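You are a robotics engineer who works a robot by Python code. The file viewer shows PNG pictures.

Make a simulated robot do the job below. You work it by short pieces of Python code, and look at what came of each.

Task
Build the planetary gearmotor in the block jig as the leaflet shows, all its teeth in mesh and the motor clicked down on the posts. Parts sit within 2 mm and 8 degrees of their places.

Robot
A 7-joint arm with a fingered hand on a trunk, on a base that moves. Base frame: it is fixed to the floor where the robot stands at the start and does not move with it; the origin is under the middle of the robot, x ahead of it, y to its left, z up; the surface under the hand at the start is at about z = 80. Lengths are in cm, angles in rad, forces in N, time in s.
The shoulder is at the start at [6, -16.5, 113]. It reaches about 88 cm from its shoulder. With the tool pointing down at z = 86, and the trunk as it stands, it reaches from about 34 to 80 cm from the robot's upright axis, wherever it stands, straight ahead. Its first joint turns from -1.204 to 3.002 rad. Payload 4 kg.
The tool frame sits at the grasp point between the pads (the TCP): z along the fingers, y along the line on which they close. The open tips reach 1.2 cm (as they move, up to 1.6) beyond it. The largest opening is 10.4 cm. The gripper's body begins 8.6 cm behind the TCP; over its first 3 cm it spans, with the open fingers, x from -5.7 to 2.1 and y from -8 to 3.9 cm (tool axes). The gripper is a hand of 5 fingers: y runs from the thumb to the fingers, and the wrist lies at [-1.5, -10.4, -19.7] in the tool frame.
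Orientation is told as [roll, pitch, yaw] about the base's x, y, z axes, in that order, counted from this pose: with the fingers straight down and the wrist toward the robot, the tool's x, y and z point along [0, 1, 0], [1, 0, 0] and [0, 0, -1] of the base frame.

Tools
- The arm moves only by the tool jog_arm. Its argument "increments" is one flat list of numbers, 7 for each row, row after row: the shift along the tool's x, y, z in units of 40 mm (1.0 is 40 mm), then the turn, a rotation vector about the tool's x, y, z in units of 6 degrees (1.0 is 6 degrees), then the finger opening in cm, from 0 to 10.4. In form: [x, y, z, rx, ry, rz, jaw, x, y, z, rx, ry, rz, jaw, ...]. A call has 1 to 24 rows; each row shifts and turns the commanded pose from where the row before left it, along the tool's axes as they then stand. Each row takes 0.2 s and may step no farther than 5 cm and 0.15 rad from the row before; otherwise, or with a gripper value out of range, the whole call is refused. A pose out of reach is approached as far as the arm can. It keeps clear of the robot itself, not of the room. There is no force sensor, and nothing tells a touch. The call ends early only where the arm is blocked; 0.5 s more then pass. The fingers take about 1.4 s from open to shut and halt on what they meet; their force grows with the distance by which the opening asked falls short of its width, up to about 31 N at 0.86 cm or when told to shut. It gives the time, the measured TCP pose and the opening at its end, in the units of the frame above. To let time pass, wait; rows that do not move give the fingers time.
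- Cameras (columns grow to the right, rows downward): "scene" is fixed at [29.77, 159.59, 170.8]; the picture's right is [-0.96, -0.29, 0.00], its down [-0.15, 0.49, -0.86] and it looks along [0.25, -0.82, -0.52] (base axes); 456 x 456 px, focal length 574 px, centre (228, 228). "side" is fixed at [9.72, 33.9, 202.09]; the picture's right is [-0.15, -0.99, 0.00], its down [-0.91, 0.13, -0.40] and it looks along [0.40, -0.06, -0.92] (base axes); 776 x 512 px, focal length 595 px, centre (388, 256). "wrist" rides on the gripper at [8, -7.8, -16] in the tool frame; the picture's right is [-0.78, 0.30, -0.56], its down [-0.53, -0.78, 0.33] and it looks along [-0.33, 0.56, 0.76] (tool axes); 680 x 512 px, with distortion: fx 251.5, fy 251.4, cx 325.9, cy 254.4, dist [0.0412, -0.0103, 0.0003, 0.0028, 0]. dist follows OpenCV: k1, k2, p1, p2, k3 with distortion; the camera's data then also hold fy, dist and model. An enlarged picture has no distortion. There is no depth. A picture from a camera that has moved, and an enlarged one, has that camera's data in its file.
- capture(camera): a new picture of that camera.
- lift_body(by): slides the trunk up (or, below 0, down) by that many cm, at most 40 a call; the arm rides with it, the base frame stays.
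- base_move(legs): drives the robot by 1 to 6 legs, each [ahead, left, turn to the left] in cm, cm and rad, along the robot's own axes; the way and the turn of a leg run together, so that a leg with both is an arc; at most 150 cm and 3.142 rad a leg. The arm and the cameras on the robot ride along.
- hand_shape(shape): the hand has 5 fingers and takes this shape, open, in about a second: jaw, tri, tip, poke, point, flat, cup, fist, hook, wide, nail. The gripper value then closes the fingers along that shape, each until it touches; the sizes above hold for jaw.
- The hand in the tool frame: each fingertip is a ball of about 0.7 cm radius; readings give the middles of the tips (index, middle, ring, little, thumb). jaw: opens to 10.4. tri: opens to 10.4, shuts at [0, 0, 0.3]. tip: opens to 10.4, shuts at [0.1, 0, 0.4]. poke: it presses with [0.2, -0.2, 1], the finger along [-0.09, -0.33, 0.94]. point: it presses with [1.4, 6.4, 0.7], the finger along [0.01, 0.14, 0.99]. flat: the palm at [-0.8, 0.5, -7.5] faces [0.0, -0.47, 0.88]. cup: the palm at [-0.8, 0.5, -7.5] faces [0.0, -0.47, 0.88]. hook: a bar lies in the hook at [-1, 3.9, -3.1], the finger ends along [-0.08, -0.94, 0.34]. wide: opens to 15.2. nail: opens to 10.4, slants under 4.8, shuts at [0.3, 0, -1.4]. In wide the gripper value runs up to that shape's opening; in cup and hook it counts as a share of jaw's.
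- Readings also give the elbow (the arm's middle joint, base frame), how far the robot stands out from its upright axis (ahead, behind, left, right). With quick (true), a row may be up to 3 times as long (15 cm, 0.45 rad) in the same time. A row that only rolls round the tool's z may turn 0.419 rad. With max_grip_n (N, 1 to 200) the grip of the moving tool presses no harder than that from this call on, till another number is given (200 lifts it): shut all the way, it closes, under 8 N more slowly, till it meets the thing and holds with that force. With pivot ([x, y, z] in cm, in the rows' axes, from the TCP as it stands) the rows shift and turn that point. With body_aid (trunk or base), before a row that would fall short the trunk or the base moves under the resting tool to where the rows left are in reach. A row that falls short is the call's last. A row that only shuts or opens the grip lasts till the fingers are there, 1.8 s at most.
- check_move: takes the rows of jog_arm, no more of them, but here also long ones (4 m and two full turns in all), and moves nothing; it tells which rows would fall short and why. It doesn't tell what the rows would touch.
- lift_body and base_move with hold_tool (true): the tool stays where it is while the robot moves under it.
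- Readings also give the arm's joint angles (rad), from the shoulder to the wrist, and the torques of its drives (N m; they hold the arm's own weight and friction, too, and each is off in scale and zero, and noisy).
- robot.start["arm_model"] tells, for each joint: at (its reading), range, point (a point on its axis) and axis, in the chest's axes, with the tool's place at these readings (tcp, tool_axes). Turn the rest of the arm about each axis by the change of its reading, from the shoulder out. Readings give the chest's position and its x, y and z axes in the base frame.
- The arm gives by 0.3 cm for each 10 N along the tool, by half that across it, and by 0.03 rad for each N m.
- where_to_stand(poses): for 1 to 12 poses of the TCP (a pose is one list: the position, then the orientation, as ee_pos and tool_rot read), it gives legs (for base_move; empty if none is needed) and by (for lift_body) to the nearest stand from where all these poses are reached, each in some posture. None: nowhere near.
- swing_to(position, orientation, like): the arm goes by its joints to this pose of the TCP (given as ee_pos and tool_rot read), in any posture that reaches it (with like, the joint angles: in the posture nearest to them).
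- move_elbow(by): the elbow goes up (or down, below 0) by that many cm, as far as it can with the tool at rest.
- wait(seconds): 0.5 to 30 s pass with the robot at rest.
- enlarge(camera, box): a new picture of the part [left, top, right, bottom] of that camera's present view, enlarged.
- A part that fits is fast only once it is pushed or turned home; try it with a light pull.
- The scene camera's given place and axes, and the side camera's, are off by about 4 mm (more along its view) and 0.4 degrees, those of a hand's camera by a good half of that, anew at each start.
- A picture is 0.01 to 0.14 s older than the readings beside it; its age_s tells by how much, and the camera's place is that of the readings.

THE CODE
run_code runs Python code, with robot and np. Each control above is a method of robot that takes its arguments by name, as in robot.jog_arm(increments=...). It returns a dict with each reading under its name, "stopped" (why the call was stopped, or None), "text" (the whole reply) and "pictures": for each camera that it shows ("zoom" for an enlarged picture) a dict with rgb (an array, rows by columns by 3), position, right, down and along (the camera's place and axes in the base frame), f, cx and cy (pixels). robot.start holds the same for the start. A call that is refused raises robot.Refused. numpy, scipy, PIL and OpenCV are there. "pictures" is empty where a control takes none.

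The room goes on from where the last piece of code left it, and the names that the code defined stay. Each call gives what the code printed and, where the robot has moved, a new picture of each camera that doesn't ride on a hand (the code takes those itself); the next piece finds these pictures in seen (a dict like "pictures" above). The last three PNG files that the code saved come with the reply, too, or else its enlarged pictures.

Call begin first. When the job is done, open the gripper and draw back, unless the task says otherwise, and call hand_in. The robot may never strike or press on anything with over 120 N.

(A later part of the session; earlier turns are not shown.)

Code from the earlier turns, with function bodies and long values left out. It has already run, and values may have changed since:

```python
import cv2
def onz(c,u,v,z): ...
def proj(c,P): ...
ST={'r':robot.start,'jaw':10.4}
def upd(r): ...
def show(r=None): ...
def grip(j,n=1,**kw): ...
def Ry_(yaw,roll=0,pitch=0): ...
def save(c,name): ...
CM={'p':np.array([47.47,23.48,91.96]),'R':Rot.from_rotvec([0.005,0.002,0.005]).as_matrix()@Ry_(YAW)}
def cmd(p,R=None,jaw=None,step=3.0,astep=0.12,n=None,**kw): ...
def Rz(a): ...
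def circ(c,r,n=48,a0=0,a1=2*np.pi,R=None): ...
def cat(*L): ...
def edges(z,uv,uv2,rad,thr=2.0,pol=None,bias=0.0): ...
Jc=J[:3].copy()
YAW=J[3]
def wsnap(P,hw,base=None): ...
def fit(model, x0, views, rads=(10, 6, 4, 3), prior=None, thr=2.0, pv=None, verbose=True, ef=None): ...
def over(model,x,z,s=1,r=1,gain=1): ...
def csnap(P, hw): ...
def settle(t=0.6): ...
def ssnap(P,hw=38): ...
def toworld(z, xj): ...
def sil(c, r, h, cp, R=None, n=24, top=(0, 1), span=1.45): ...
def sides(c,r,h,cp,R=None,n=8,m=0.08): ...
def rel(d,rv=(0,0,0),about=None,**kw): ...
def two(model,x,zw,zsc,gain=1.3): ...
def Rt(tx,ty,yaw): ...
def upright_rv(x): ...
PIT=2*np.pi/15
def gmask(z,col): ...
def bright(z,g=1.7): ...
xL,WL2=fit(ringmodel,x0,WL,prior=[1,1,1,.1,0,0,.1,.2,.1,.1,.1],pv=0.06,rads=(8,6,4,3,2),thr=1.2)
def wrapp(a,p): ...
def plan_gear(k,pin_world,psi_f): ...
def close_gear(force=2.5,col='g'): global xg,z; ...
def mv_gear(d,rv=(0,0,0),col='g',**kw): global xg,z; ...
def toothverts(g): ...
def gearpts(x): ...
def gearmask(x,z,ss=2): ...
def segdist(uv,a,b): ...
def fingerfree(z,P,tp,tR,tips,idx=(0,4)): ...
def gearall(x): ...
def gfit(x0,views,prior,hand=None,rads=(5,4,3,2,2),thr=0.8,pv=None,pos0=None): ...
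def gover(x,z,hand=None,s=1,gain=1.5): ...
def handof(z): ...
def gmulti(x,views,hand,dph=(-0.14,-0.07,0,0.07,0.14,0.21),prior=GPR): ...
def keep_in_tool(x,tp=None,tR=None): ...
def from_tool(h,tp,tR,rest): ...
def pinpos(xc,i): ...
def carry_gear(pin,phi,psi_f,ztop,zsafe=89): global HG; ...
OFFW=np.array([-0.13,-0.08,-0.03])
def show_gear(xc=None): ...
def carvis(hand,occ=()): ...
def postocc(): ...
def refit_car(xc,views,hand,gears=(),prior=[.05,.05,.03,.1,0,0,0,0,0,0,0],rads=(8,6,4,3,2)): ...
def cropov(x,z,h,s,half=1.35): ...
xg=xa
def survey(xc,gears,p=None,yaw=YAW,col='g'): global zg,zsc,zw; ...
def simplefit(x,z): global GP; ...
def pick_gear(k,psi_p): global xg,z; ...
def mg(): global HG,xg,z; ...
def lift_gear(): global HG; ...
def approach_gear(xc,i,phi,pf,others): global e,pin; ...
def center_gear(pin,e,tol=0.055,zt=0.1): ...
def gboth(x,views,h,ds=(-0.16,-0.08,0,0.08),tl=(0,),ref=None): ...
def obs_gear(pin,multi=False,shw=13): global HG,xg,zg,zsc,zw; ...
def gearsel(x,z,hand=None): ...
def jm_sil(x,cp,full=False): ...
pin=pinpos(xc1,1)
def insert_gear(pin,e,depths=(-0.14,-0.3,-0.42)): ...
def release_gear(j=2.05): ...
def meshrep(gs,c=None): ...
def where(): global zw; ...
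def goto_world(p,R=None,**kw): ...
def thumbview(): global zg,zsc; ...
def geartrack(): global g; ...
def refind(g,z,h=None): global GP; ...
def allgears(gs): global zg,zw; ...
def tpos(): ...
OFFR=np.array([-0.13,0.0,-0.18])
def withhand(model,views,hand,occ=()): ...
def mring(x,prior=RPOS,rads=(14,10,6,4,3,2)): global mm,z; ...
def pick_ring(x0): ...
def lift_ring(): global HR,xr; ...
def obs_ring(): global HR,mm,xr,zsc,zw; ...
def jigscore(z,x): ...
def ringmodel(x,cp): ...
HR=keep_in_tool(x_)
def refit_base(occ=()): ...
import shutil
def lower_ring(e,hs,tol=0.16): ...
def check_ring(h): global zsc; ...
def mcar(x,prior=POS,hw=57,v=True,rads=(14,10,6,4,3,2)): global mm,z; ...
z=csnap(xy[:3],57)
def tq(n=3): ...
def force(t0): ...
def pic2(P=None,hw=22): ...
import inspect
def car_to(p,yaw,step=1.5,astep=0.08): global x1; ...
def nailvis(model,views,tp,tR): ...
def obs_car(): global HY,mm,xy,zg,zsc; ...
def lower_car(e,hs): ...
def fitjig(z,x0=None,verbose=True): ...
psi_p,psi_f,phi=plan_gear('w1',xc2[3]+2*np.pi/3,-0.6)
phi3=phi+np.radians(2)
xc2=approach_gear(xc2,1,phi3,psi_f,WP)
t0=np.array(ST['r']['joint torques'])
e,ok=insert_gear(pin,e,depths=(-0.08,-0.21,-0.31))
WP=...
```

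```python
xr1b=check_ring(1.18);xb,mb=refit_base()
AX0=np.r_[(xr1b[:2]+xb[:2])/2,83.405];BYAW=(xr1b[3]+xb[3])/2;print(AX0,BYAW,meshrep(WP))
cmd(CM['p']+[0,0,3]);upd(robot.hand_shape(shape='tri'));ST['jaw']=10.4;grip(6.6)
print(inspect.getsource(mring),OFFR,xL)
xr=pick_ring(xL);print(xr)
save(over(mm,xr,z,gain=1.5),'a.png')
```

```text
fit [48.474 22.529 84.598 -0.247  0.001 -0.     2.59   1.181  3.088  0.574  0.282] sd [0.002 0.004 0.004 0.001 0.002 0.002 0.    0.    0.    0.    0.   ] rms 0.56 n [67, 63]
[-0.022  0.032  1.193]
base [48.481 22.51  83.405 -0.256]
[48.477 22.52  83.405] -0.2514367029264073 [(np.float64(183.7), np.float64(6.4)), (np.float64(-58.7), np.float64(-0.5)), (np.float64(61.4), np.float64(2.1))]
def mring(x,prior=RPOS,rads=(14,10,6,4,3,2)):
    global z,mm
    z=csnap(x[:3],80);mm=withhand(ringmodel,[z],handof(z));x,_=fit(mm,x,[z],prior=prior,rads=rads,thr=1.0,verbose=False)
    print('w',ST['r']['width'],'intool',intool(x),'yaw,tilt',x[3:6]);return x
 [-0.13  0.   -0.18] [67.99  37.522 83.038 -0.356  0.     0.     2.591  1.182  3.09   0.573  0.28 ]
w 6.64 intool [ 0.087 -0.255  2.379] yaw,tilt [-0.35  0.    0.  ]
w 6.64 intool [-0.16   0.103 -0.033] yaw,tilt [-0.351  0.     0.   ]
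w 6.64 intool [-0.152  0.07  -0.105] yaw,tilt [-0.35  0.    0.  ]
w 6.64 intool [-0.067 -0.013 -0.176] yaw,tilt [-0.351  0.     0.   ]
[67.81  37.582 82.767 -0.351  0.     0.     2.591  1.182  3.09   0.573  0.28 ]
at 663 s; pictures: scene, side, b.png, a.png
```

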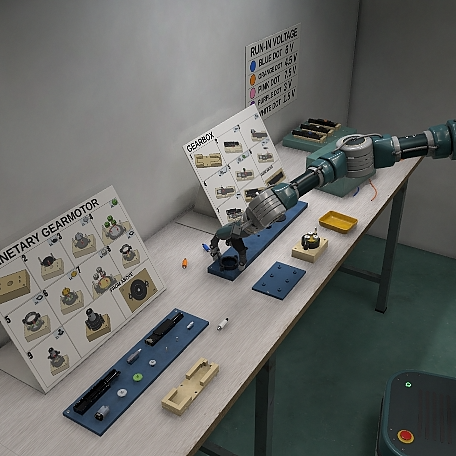

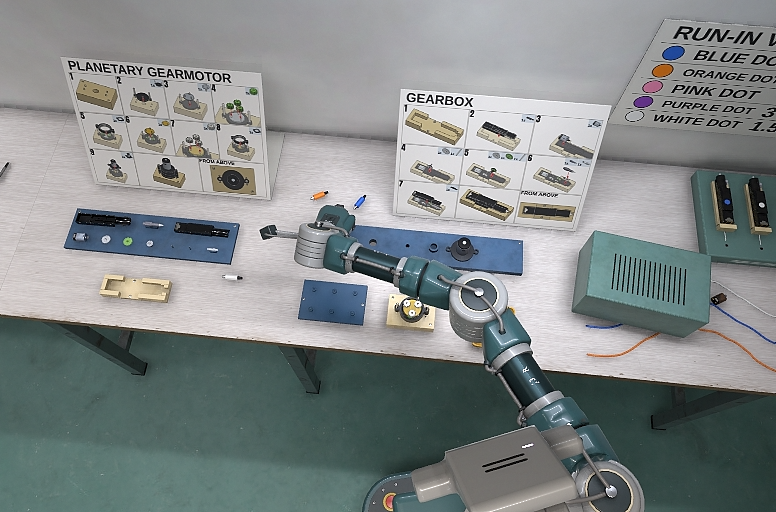

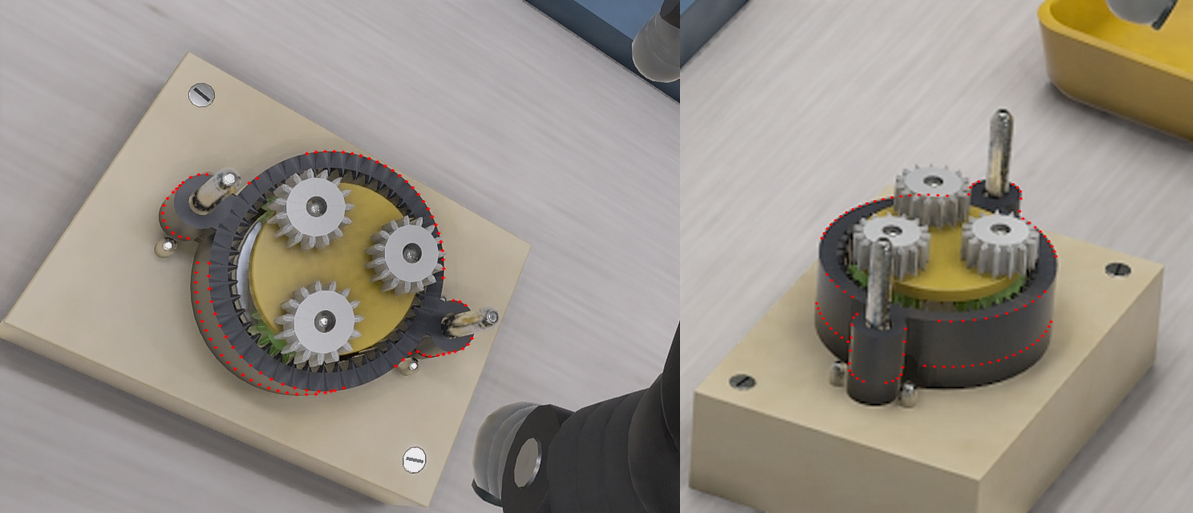

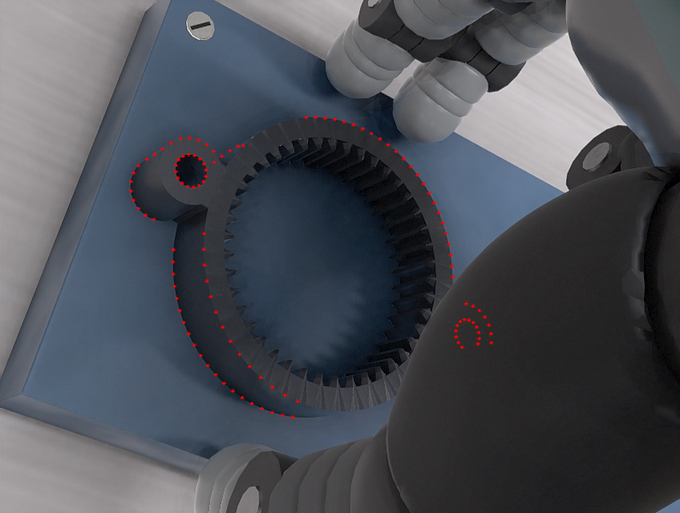

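```python
ok=lift_ring();print(ok);show()
zsc=ssnap(xr[:3]+[0,0,0.2],22)
two(mm,xr,z,zsc,1.5)
```

```text
w 4.64 intool [-0.059 -0.133 -0.184] yaw,tilt [-0.354 -0.006 -0.007]
w 4.64 intool [-0.059 -0.134 -0.215] yaw,tilt [-0.352 -0.005 -0.001]
True
t 668.7 pos [68.05, 37.63, 83.36] rot [-0.002, -0.02, -0.361] w 4.64 
 tips [[0.88, 2.97, 0.42], [-0.88, 2.87, 0.35], [-2.43, -0.57, -6.35], [-3.65, -0.5, -6.9], [0.07, -3.19, 0.25]] 
 q [1.41, -0.22, -1.632, 0.808, 0.801, -1.368, 1.517] tq [18.97, -1.74, 4.51, -1.46, -0.79, 0.1, -0.01] elb [39.35, 13.62, 107.26]
at 669 s; pictures: scene, side, a.png
```

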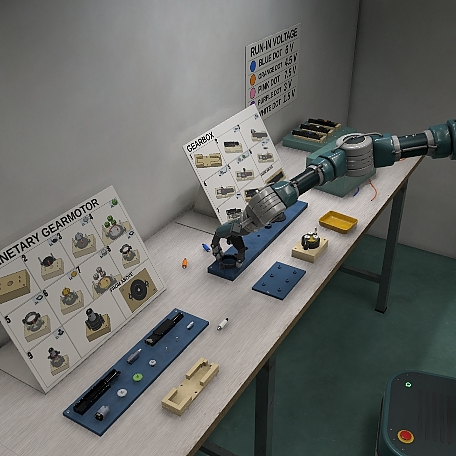

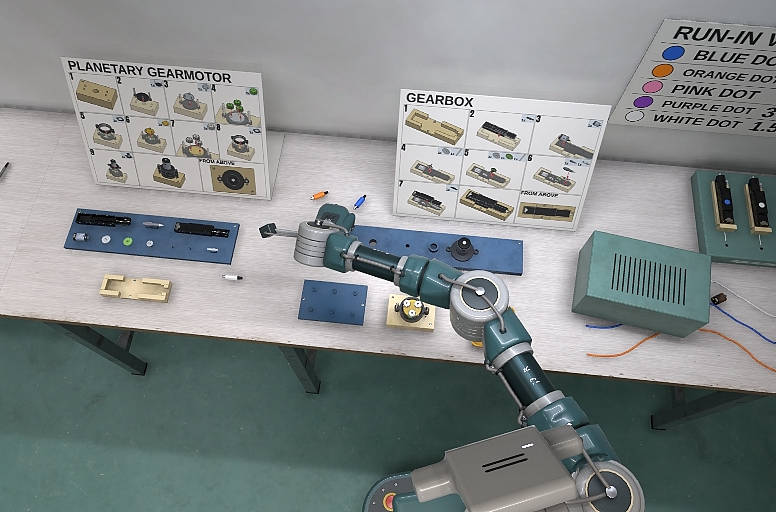

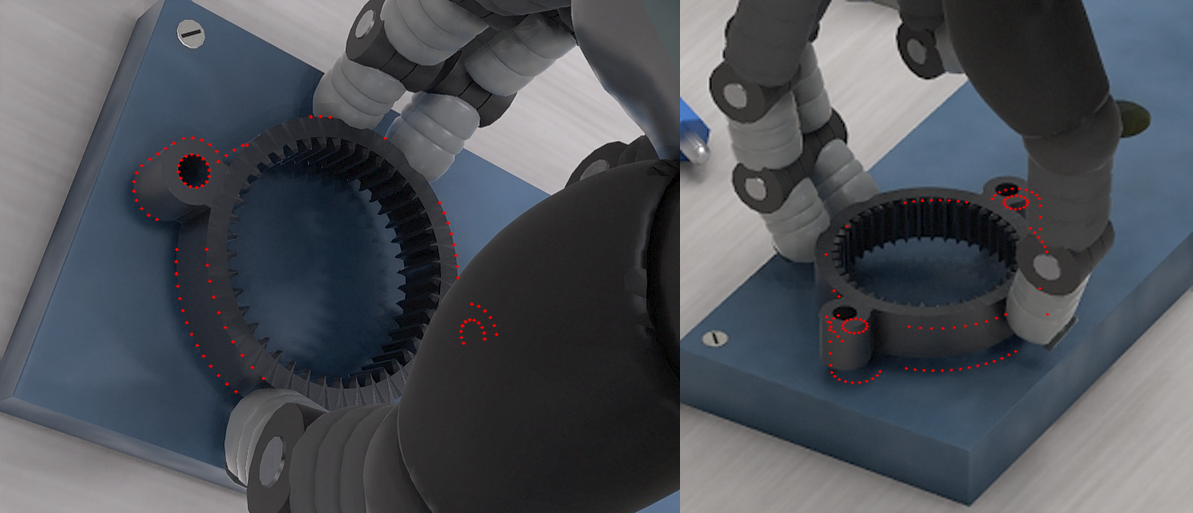

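```python
rel([0,0,1.5],step=0.5);cmd(np.r_[CM['p'][:2],90.5],step=1.5)
R=Rz(BYAW)@HR[1].T;p=AX0+[0,0,3.25+1.18+1.0]+OFFW-R@HR[0]
cmd(np.r_[p[:2],90.5],R,step=1.5);cmd(p,step=0.8);settle(0.8)
e=obs_ring()
rv=upright_rv(xr)+[0,0,BYAW-xr[3]]
rel(np.r_[-0.8*e[:2],3.55-e[2]],rv*0.8,step=0.3);settle(0.6);e=obs_ring();t0=np.array(ST['r']['joint torques'])
```

```text
ear bottoms [-0.031  0.038  4.471] [-0.064  0.046  4.455] yaw,tilt [-0.257  0.002 -0.002] intool [-0.048 -0.12  -0.218] tq [15.21, 0.07, 6.57, -1.01]
ear bottoms [ 0.036 -0.122  3.578] [ 0.029 -0.12   3.604] yaw,tilt [-0.253 -0.005 -0.001] intool [-0.064 -0.119 -0.19 ] tq [14.84, -0.58, 6.54, -1.22]
at 679 s; pictures: scene, side, a.png
```

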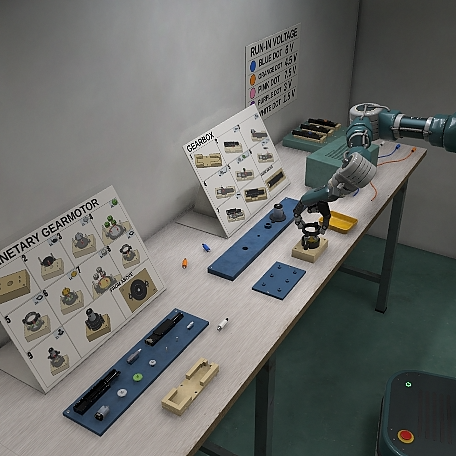

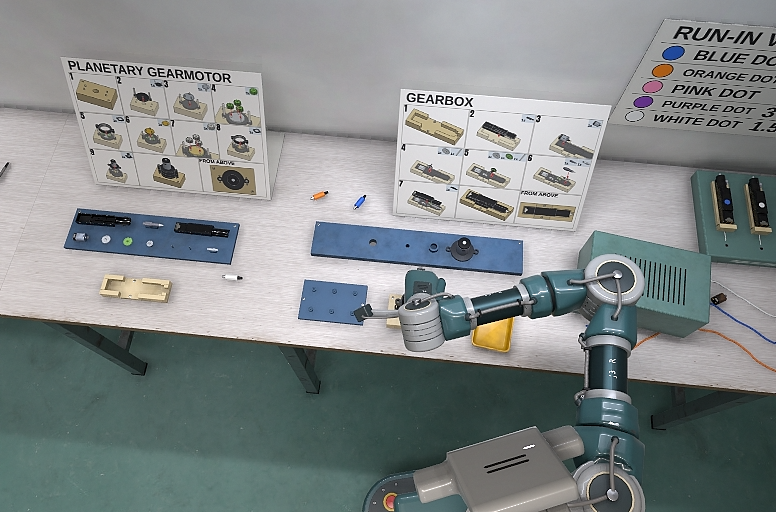

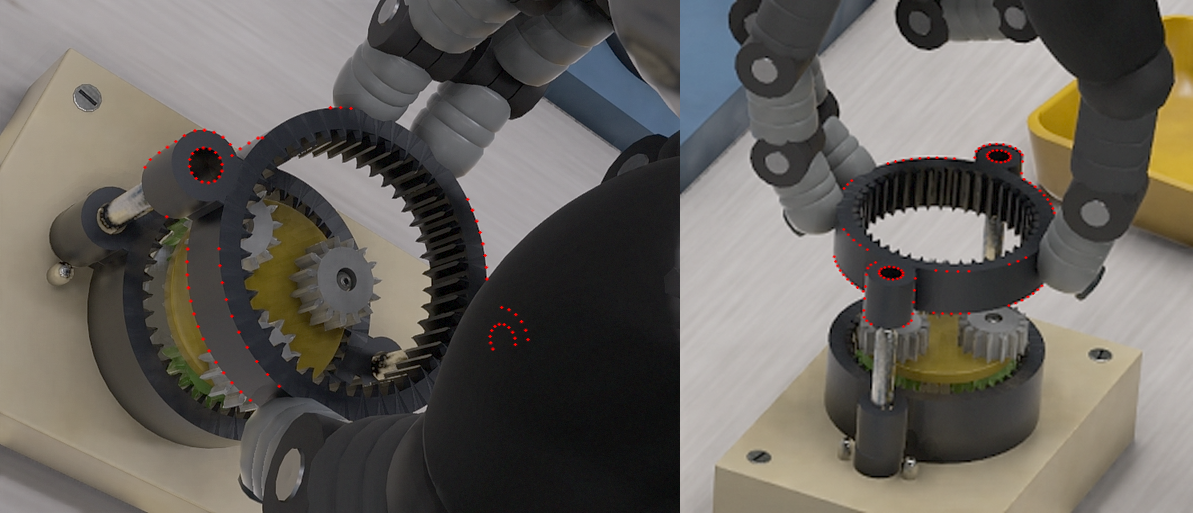

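```python
for i in range(4):
    rel(np.r_[-0.6*e[:2],3.35-e[2]],step=0.2);settle(0.5);e=obs_ring()
    if np.hypot(*e[:2])<0.07: break
if np.hypot(*e[:2])<0.09:
    e,ok=lower_ring(e,[3.1,2.85,2.6,2.38]);print(ok,force(t0))
```

```text
ear bottoms [0.148 0.017 3.446] [0.048 0.049 3.202] yaw,tilt [-0.268  0.037 -0.013] intool [-0.036 -0.084 -0.14 ] tq [15.0, 0.55, 6.84, -1.15]
ear bottoms [ 0.023 -0.064  3.507] [ 0.032 -0.06   3.249] yaw,tilt [-0.25   0.041 -0.007] intool [-0.075 -0.086 -0.165] tq [15.24, -0.42, 6.82, -0.73]
ear bottoms [-0.003  0.012  3.148] [0.006 0.015 2.895] yaw,tilt [-0.25   0.041 -0.006] intool [-0.078 -0.089 -0.164] tq [14.8, 0.29, 6.64, -0.85]
ear bottoms [ 0.033 -0.017  2.817] [-0.025 -0.002  2.758] yaw,tilt [-0.261  0.016  0.021] intool [-0.028 -0.098 -0.152] tq [14.99, 0.32, 6.79, -0.83]
ear bottoms [ 0.074 -0.015  2.655] [ 0.038 -0.005  2.624] yaw,tilt [-0.257  0.011  0.024] intool [-0.03  -0.103 -0.158] tq [15.13, 0.08, 6.97, -0.71]
ear bottoms [0.06  0.034 2.411] [0.032 0.041 2.386] yaw,tilt [-0.256  0.01   0.022] intool [-0.032 -0.091 -0.15 ] tq [15.25, 0.07, 6.43, -0.72]
True [-0.009  0.095 -0.44 ]
at 686 s; pictures: scene, side, a.png
```

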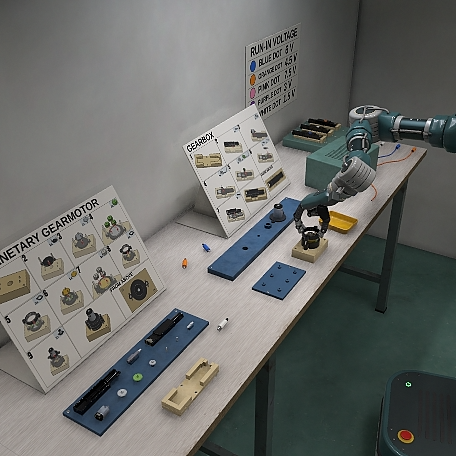

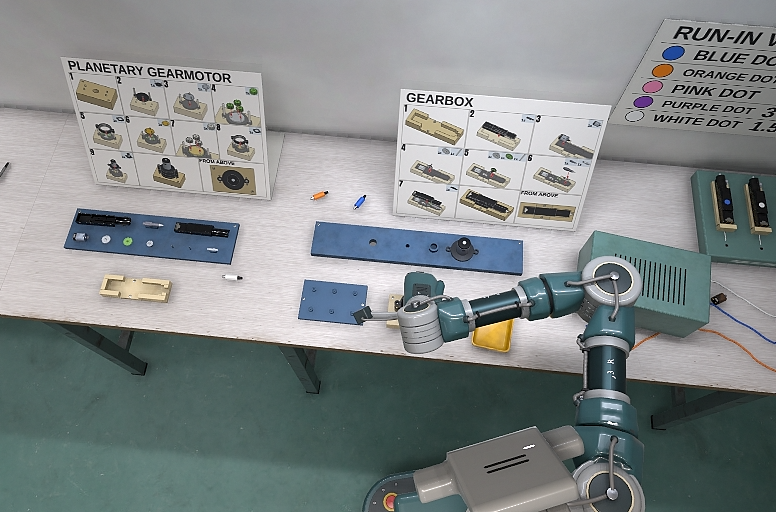

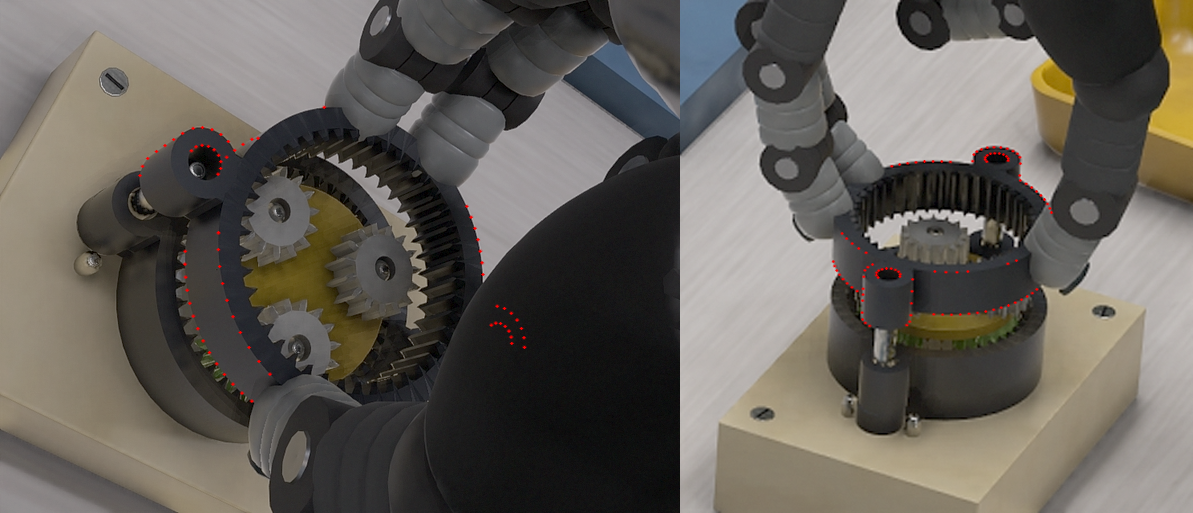

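```python
show()
z=csnap(CM['p']-[0,0,0.5],60);zs=ssnap(xr[:3],16)
save(np.hstack([bright(z,1.6).astype(np.uint8),cv2.resize(bright(zs,1.6).astype(np.uint8),(513,513),interpolation=cv2.INTER_CUBIC)]),'a.png')
```

```text
t 686.5 pos [48.45, 22.61, 86.82] rot [-0.001, -0.018, -0.255] w 4.01 
 tips [[0.9, 2.66, 0.43], [-0.97, 2.71, 0.38], [-2.55, -0.5, -6.52], [-3.75, -0.59, -6.9], [0.02, -2.9, 0.32]] 
 q [1.435, 0.428, -1.625, 2.084, 0.777, -1.758, 1.869] tq [15.25, 0.07, 6.43, -0.72, -0.79, -0.18, 0.03] elb [38.51, -7.81, 108.11]
at 686 s; pictures: a.png
```

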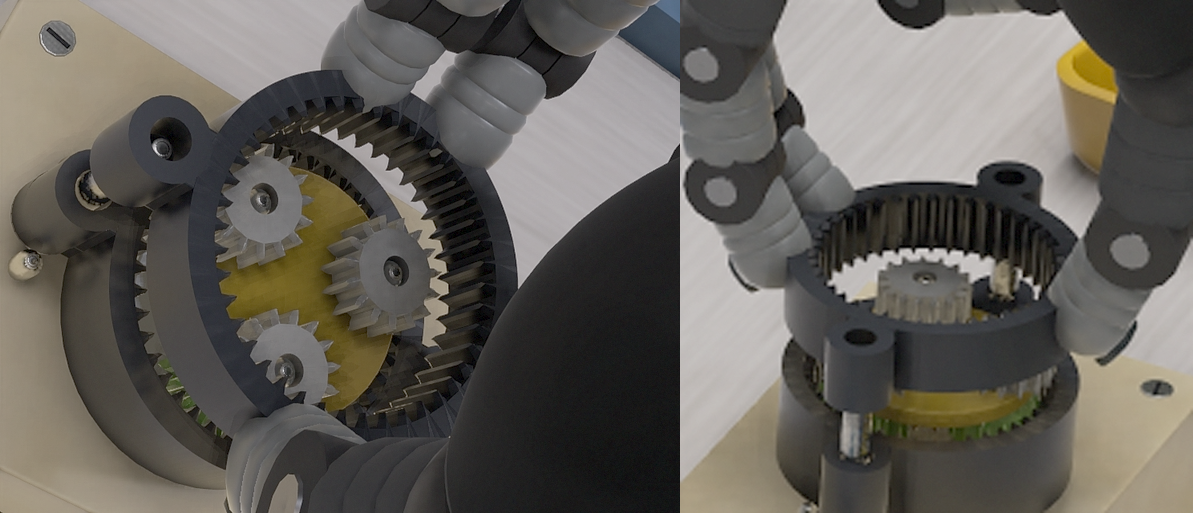

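```python
grip(4.5);settle(0.8);show();e=obs_ring()
```

```text
t 688.1 pos [48.45, 22.61, 86.83] rot [-0.001, -0.018, -0.255] w 4.38 
 tips [[0.91, 2.89, 0.47], [-0.9, 2.96, 0.46], [-2.55, -0.5, -6.52], [-3.75, -0.59, -6.9], [0.0, -3.16, 0.3]] 
 q [1.435, 0.428, -1.625, 2.084, 0.777, -1.758, 1.869] tq [14.84, -0.08, 6.61, -0.89, -0.71, -0.15, -0.01] elb [38.51, -7.81, 108.11]
ear bottoms [ 0.073 -0.008  2.407] [ 0.175 -0.027  2.134] yaw,tilt [-0.235  0.036 -0.039] intool [-0.106 -0.069 -0.013] tq [14.84, -0.08, 6.61, -0.89]
at 688 s; pictures: scene, side, a.png
```

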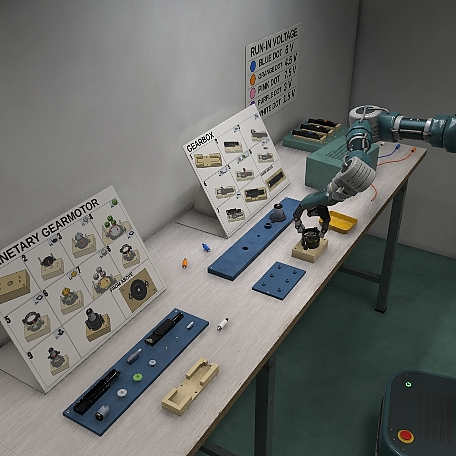

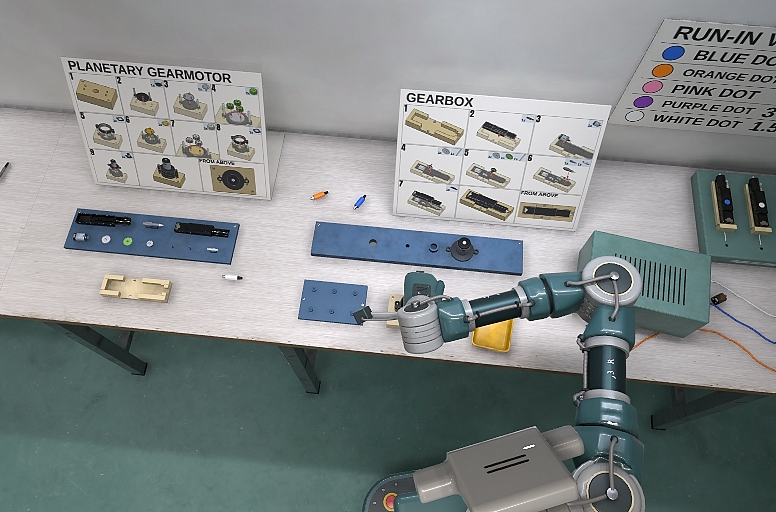

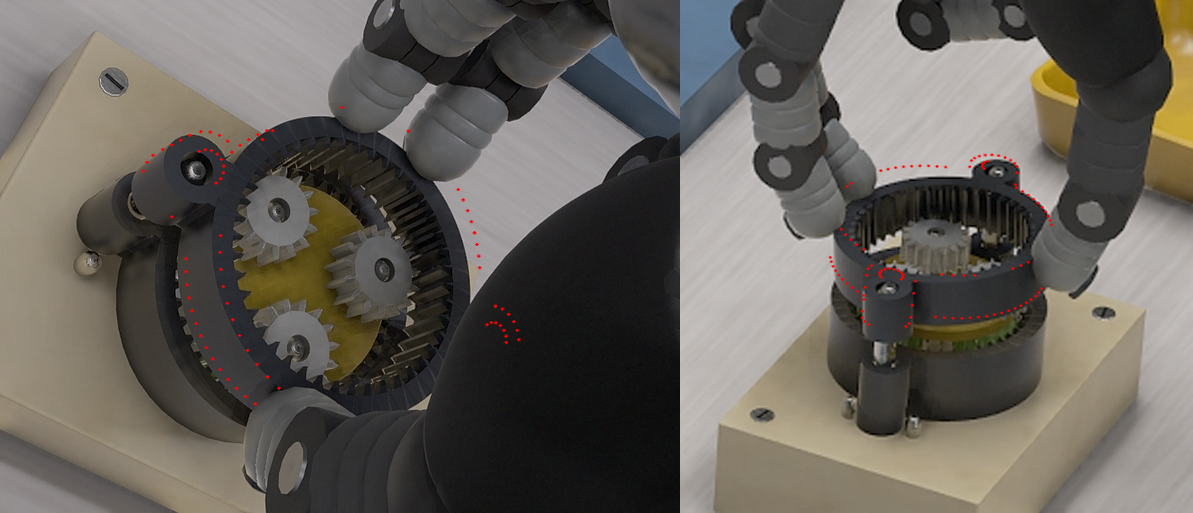

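```python
def ring_multi(starts):
    global xr,HR,zsc,mm
    tp,tR=where();zr=toworld(csnap(AX0+[0,0,2.6]+OFFW,70),ST['xj']);zsc=ssnap(AX0+[0,0,2.4],18)
    mm=withhand(ringmodel,[zr,zsc],handof(zr),postocc());res=[]
    for h,tx,ty in starts:
        x,_=fit(mm,np.r_[AX0+[0,0,h],BYAW,tx,ty,xr[6:]],[zr,zsc],prior=[.1,.1,.2,.02,.05,.1,0,0,0,0,0],rads=(6,4,3,2),thr=1.0,verbose=False)
        sc=0
        for z in (zr,zsc):
            m=mm(x,z['position']);E,n,ok=edges(z,proj(z,m[0]),proj(z,m[0]+0.01*m[1]),2,1.0,m[2],bias=0.3);sc+=((np.abs(((proj(z,m[0])-E)*n).sum(1))<0.8)&ok&m[3]).sum()
        res.append((sc,x))
    sc,xr=max(res,key=lambda a:a[0]);HR=keep_in_tool(xr,tp,tR);print([int(a) for a,b in res],'top',xr[:3]-AX0,'yaw,tilt',xr[3:6],'intool',HR[0])
    two(mm,xr,zr,zsc,1.5)
ring_multi([(h,0.02,ty) for h in (3.3,3.15,3.0) for ty in (0,0.07,0.14)])
```

```text
[93, 81, 84, 75, 82, 84, 35, 27, 33] top [ 0.076 -0.008  3.227] yaw,tilt [-0.254  0.026  0.085] intool [-0.058 -0.081  0.21 ]
at 688 s; pictures: a.png
```

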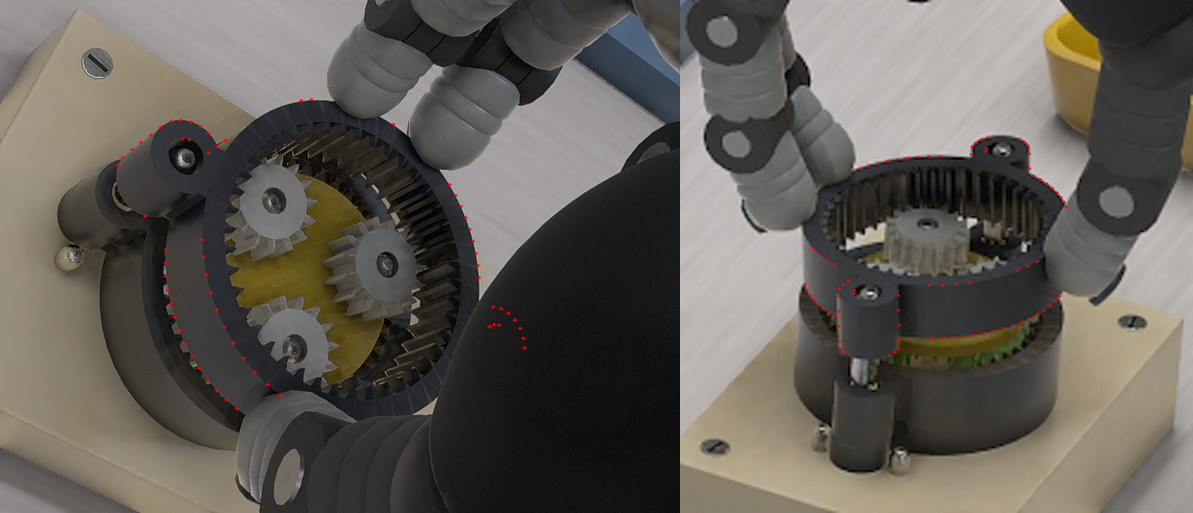

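```python
grip(5.0);settle(0.5);grip(5.8);settle(0.8)
ring_multi([(3.2,0.02,0.08),(3.0,0.0,0.0),(2.8,0,0),(2.6,0,0),(2.37,0,0)])
```

```text
[17, 26, 26, 46, 87] top [0.014 0.01  2.381] yaw,tilt [-0.249  0.004  0.002] intool [-0.061 -0.164  1.07 ]
at 691 s; pictures: scene, side, a.png
```

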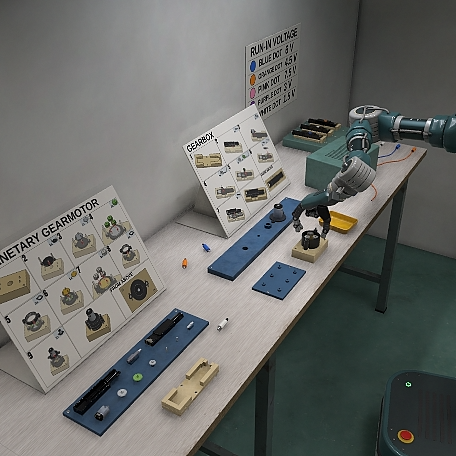

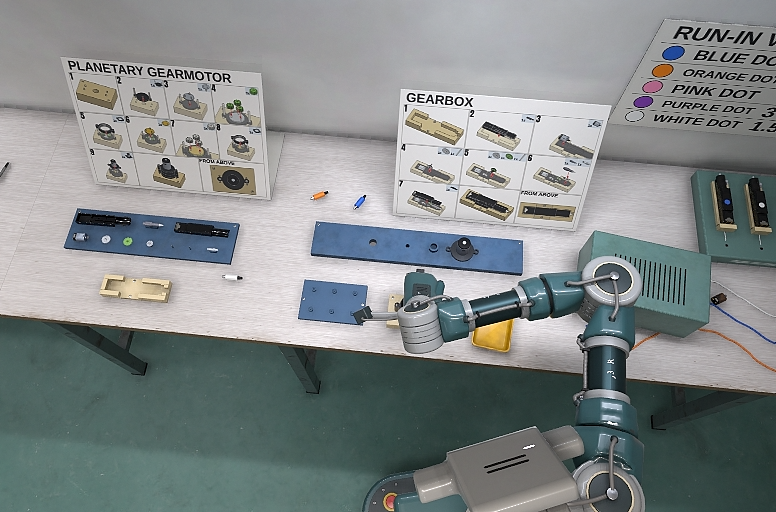

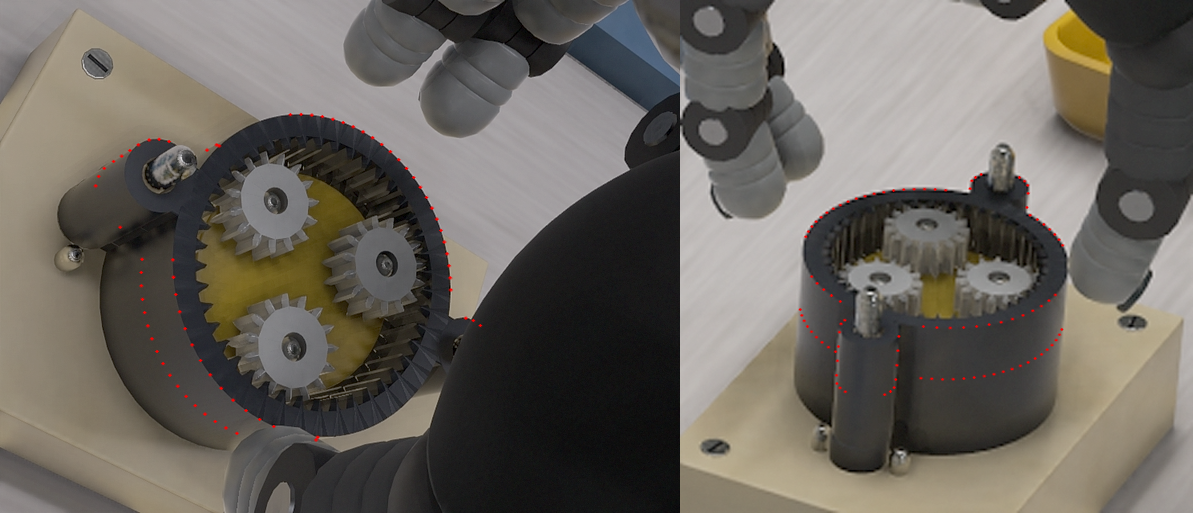

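```python
rel([0,0,2],step=0.6);cmd(Jc+[0.5,-3,8.6],Ry_(YAW),jaw=7);settle()
xr2=check_ring(2.37)
WP=allgears(WP);print([g[:4] for g in WP])
def sunphase(gs,c):
    o=[]
    for x in gs:
        d=x[:3]-c;th=np.arctan2(d[1],d[0]);g=wrapp(x[3]+PIT/2-(th+np.pi),PIT);o.append(np.degrees(wrapp(th-1.25*g-BYAW,np.pi/6)))
    return np.array(o)
cW=np.mean([g[:3] for g in WP],0);print(sunphase(WP,cW),cW)
z=csnap(cW+OFFW,38);save(bright(z,1.6),'c.png')
```

```text
fit [48.491 22.534 85.788 -0.252  0.001 -0.001  2.59   1.181  3.088  0.574  0.282] sd [0.002 0.004 0.004 0.001 0.001 0.002 0.    0.    0.    0.    0.   ] rms 0.43 n [59, 60]
[0.014 0.015 2.383]
[(181.2, -3.1), (-58.6, 0.6), (60.6, 0.2)] [np.float64(0.58), np.float64(0.63), np.float64(0.63)] centre [ 0.016 -0.018  2.288]
[array([47.184, 22.808, 85.705, -0.135]), array([48.881, 21.234, 85.692,  0.344]), array([49.415, 23.464, 85.681, -0.477])]
[9.465 5.501 2.57 ] [48.493 22.502 85.693]
at 693 s; pictures: scene, side, b.png, a.png, c.png
```

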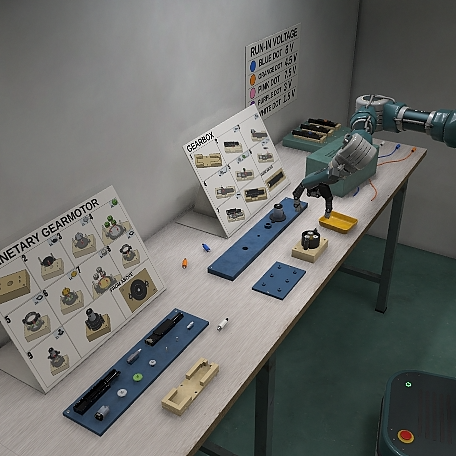

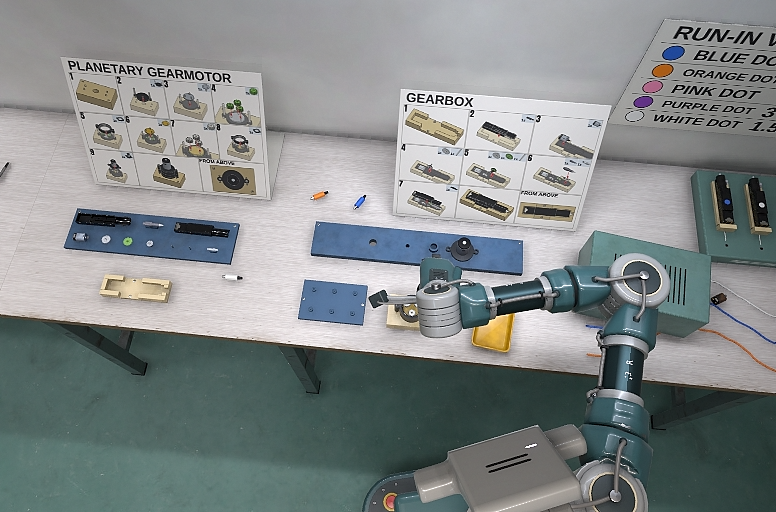

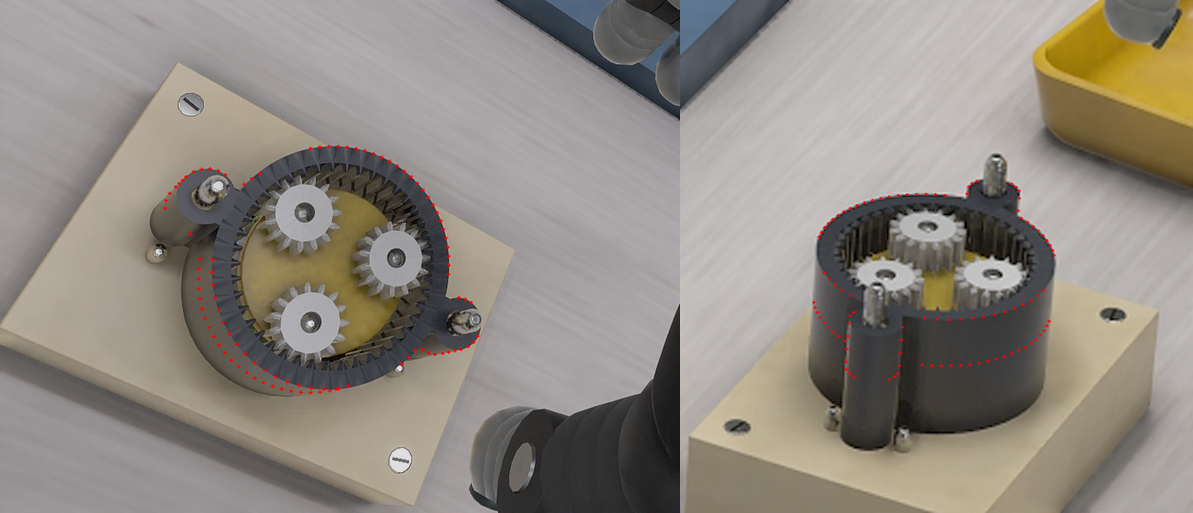

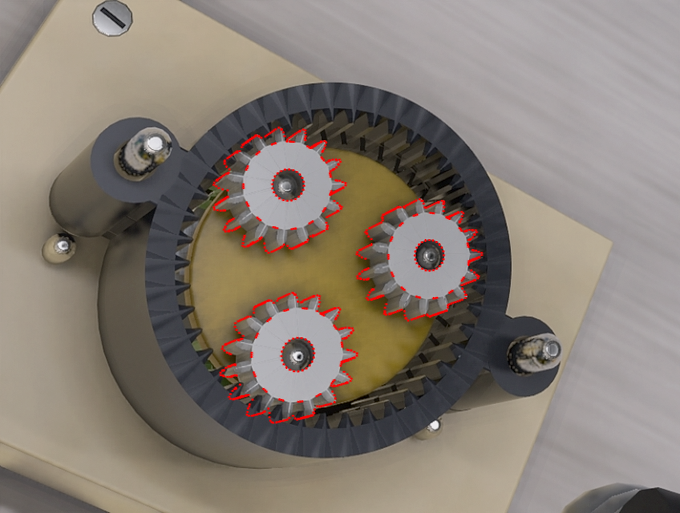

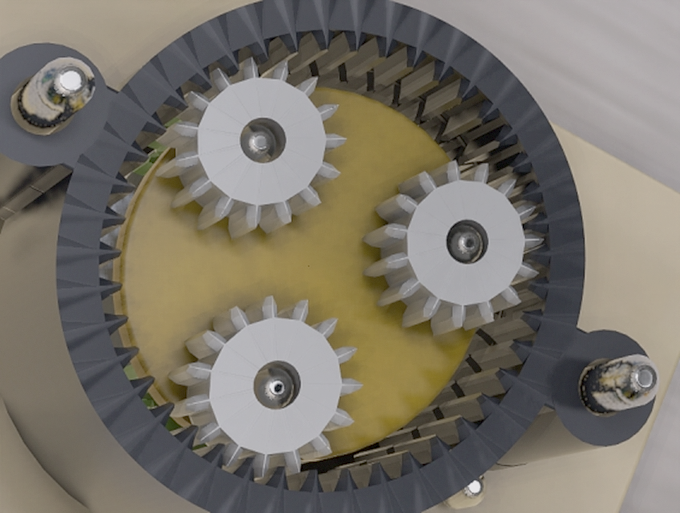

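```python
M0=np.array([61.6,9.4,81.85])
cmd(np.r_[CM['p'][:2],94]);cmd(M0+[0.5,-3.0,11.0],Ry_(YAW),jaw=7,step=2.5);settle()
zm=wsnap(M0+[0,0,1.5],85);zs=ssnap(M0+[0,0,2],20)
save(np.hstack([bright(zm,1.7).astype(np.uint8),cv2.resize(bright(zs,1.7).astype(np.uint8),(513,513),interpolation=cv2.INTER_CUBIC)]),'a.png')
l1=robot.enlarge(camera='side',box=[95,150,265,200])['pictures']['zoom'];save(cv2.resize(l1['rgb'].astype(np.uint8),None,fx=1.7,fy=1.7,interpolation=cv2.INTER_CUBIC),'b.png')
l2=robot.enlarge(camera='scene',box=[30,260,170,390])['pictures']['zoom'];save(cv2.resize(l2['rgb'].astype(np.uint8),None,fx=2,fy=2,interpolation=cv2.INTER_CUBIC),'c.png')
```

```text
at 697 s; pictures: scene, side, a.png, b.png, c.png
```

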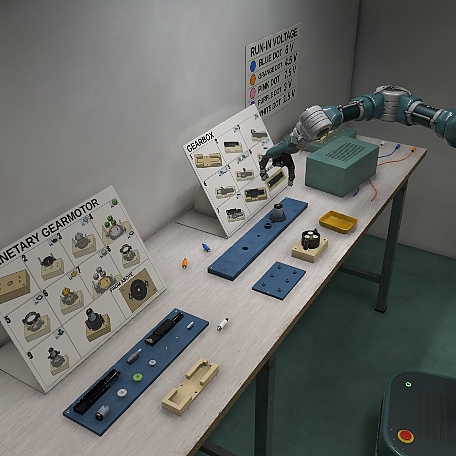

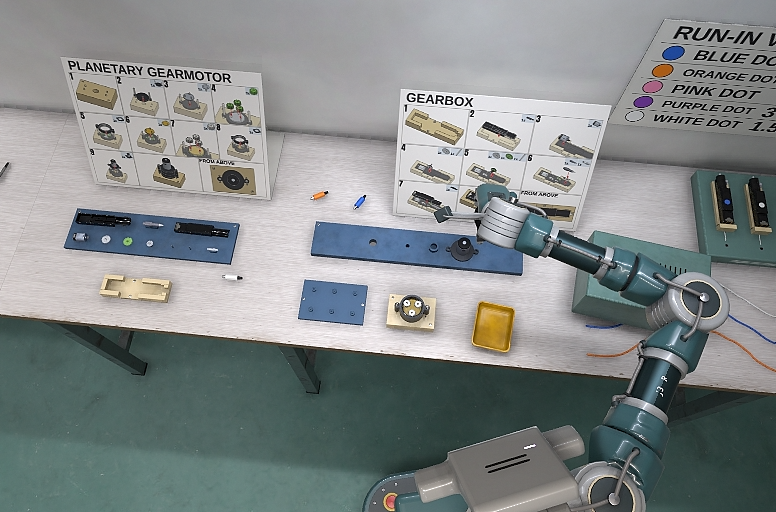

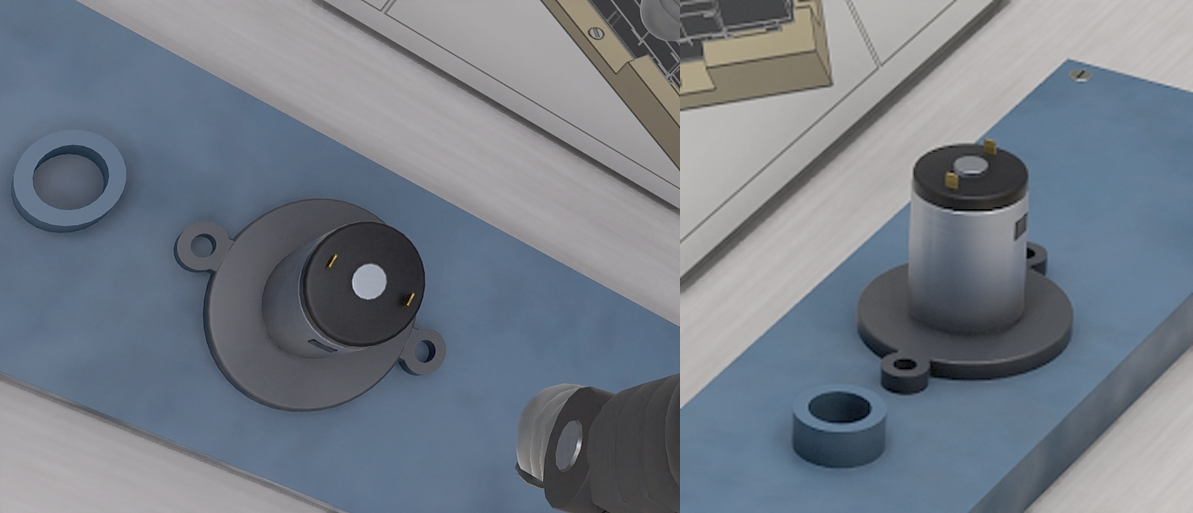

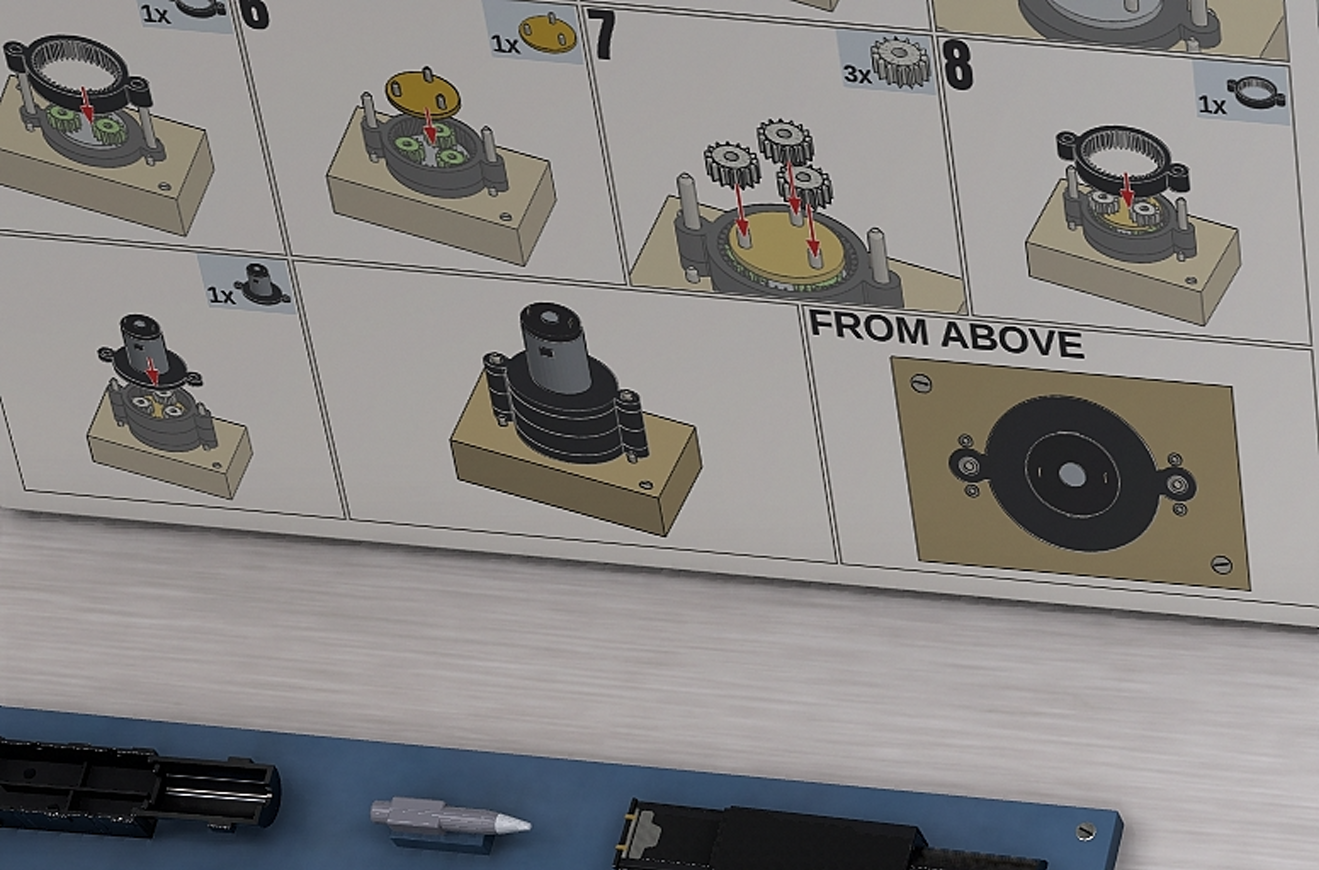

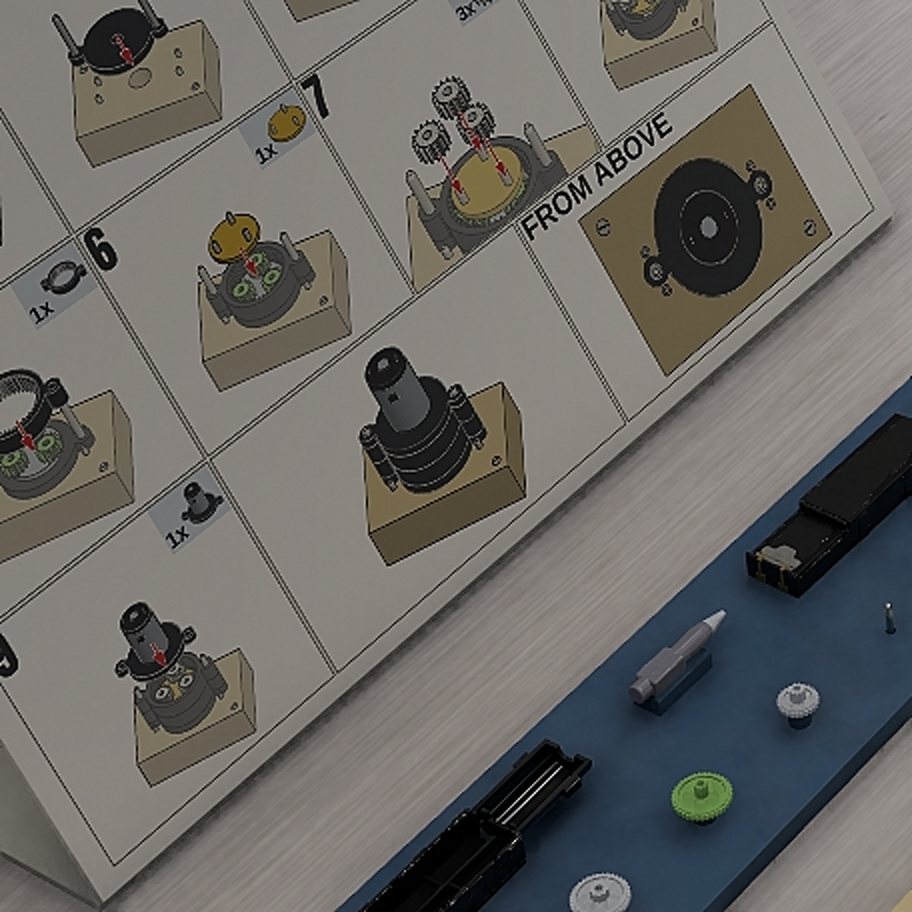

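```python
print(onz(zm,204,246,82.2),onz(zm,426,350,82.2),onz(zs,(905-680)*456/513,364*456/513,82.2),onz(zs,(970-680)*456/513,165*456/513,85.8),onz(zm,370,282,85.8))
```

```text
[61.697 11.921 82.2  ] [60.174  5.905 82.2  ] [61.763 11.793 82.2  ] [61.118  8.233 85.8  ] [60.974  8.82  85.8  ]
at 697 s; pictures: none, as the robot has not moved
```

```python
def behind_cyl(P,cp,c,R,r,z0,z1):
    # True where the sight line from cp to P passes through the cylinder (axis through c, heights z0..z1)
    a=R.T@(cp-c);b=(P-c)@R;d=b-a;A=(d[:,:2]**2).sum(1);B=d[:,:2]@a[:2];C=a[:2]@a[:2]-r*r;D=B*B-A*C
    s=np.sqrt(np.maximum(D,0));t0_=(-B-s)/A;t1_=(-B+s)/A;ta=(z1-a[2])/d[:,2];tb=(z0-a[2])/d[:,2]
    lo=np.maximum(t0_,np.minimum(ta,tb));hi=np.minimum(np.minimum(t1_,np.maximum(ta,tb)),0.9995)
    return (D>0)&(hi>lo)
def motmodel(x,cp):
    cx,cy,cz,yaw,tx,ty,Rf,tf,rc,hc,rb,hb,hk,de=x;R=Rt(tx,ty,yaw);c=np.array([cx,cy,cz]);n=R[:,2]
    d=R.T@(c-cp);a=np.arctan2(d[1],d[0])
    P,T=cat(*sil(c,Rf,tf,cp,R,36),circ(c,Rf,20,a+np.pi-1.1,a+np.pi+1.1,R));q=(P-c)@R;vis=np.abs(q[:,0])>0.85;L=[]
    for sg in (1,-1):
        e=c+sg*R[:,1]*de
        E=cat(*sil(e,0.574,tf,cp,R,10));q=(E[0]-e)@R;ve=(q[:,1]*sg>-0.25)&~behind_cyl(E[0],cp,c,R,Rf+0.03,-tf,0)
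        L+=[E,circ(e,0.28,16,R=R)];vis=np.r_[vis,ve,np.ones(16,bool)]
    P,T=cat((P,T),*L);vis&=~behind_cyl(P,cp,c,R,rc+0.1,0,hc+0.05)
    t=c+n*hc
    K=cat(sil(t,rc,hk,cp,R,20,span=1.2)[0],sil(t,rc,hk,cp,R,20,span=1.3)[1],*sides(t,rc,hc,cp,R,12,0.15),circ(t+n*hb,rb,14,R=R))
    P,T=cat((P,T),K);vis=np.r_[vis,np.ones(len(K[0]),bool)]
    return P,T,np.zeros(len(P)),vis
xm=np.array([60.95,8.9,82.2,-0.245,0,0,2.59,0.35,1.38,3.5,0.39,0.1,0.45,3.09])
xm,vs=fit(motmodel,xm,[zm,zs],prior=[.3,.3,.3,.05,0,0,0,.1,.1,.3,.05,.05,.1,0],rads=(14,10,6,4,3,2),thr=1.0,pv=0.15)
xm,vs=fit(motmodel,xm,vs,prior=[.3,.3,.3,.05,0,0,0.03,.1,.1,.3,.05,.05,.1,0.02],rads=(6,4,3,2),thr=1.0,pv=0.15)
print([v['position']-w['position'] for v,w in zip(vs,[zm,zs])])
two(motmodel,xm,vs[0],vs[1],1.7)
```

```text
fit [60.918  8.993 82.286 -0.254  0.     0.     2.59   0.477  1.365  3.742  0.387  0.187  0.325  3.09 ] sd [0.097 0.117 0.109 0.001 0.    0.    0.    0.008 0.003 0.01  0.004 0.01  0.01  0.   ] rms 0.62 n [130, 112]
fit [60.943  9.026 82.276 -0.255  0.     0.     2.595  0.468  1.377  3.731  0.387  0.203  0.295  3.103] sd [0.095 0.125 0.118 0.001 0.    0.    0.005 0.008 0.004 0.011 0.004 0.012 0.012 0.007] rms 0.59 n [128, 110]
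[array([0.025, 0.091, 0.067]), array([ 0.027, -0.093, -0.085])]
at 697 s; pictures: a.png
```

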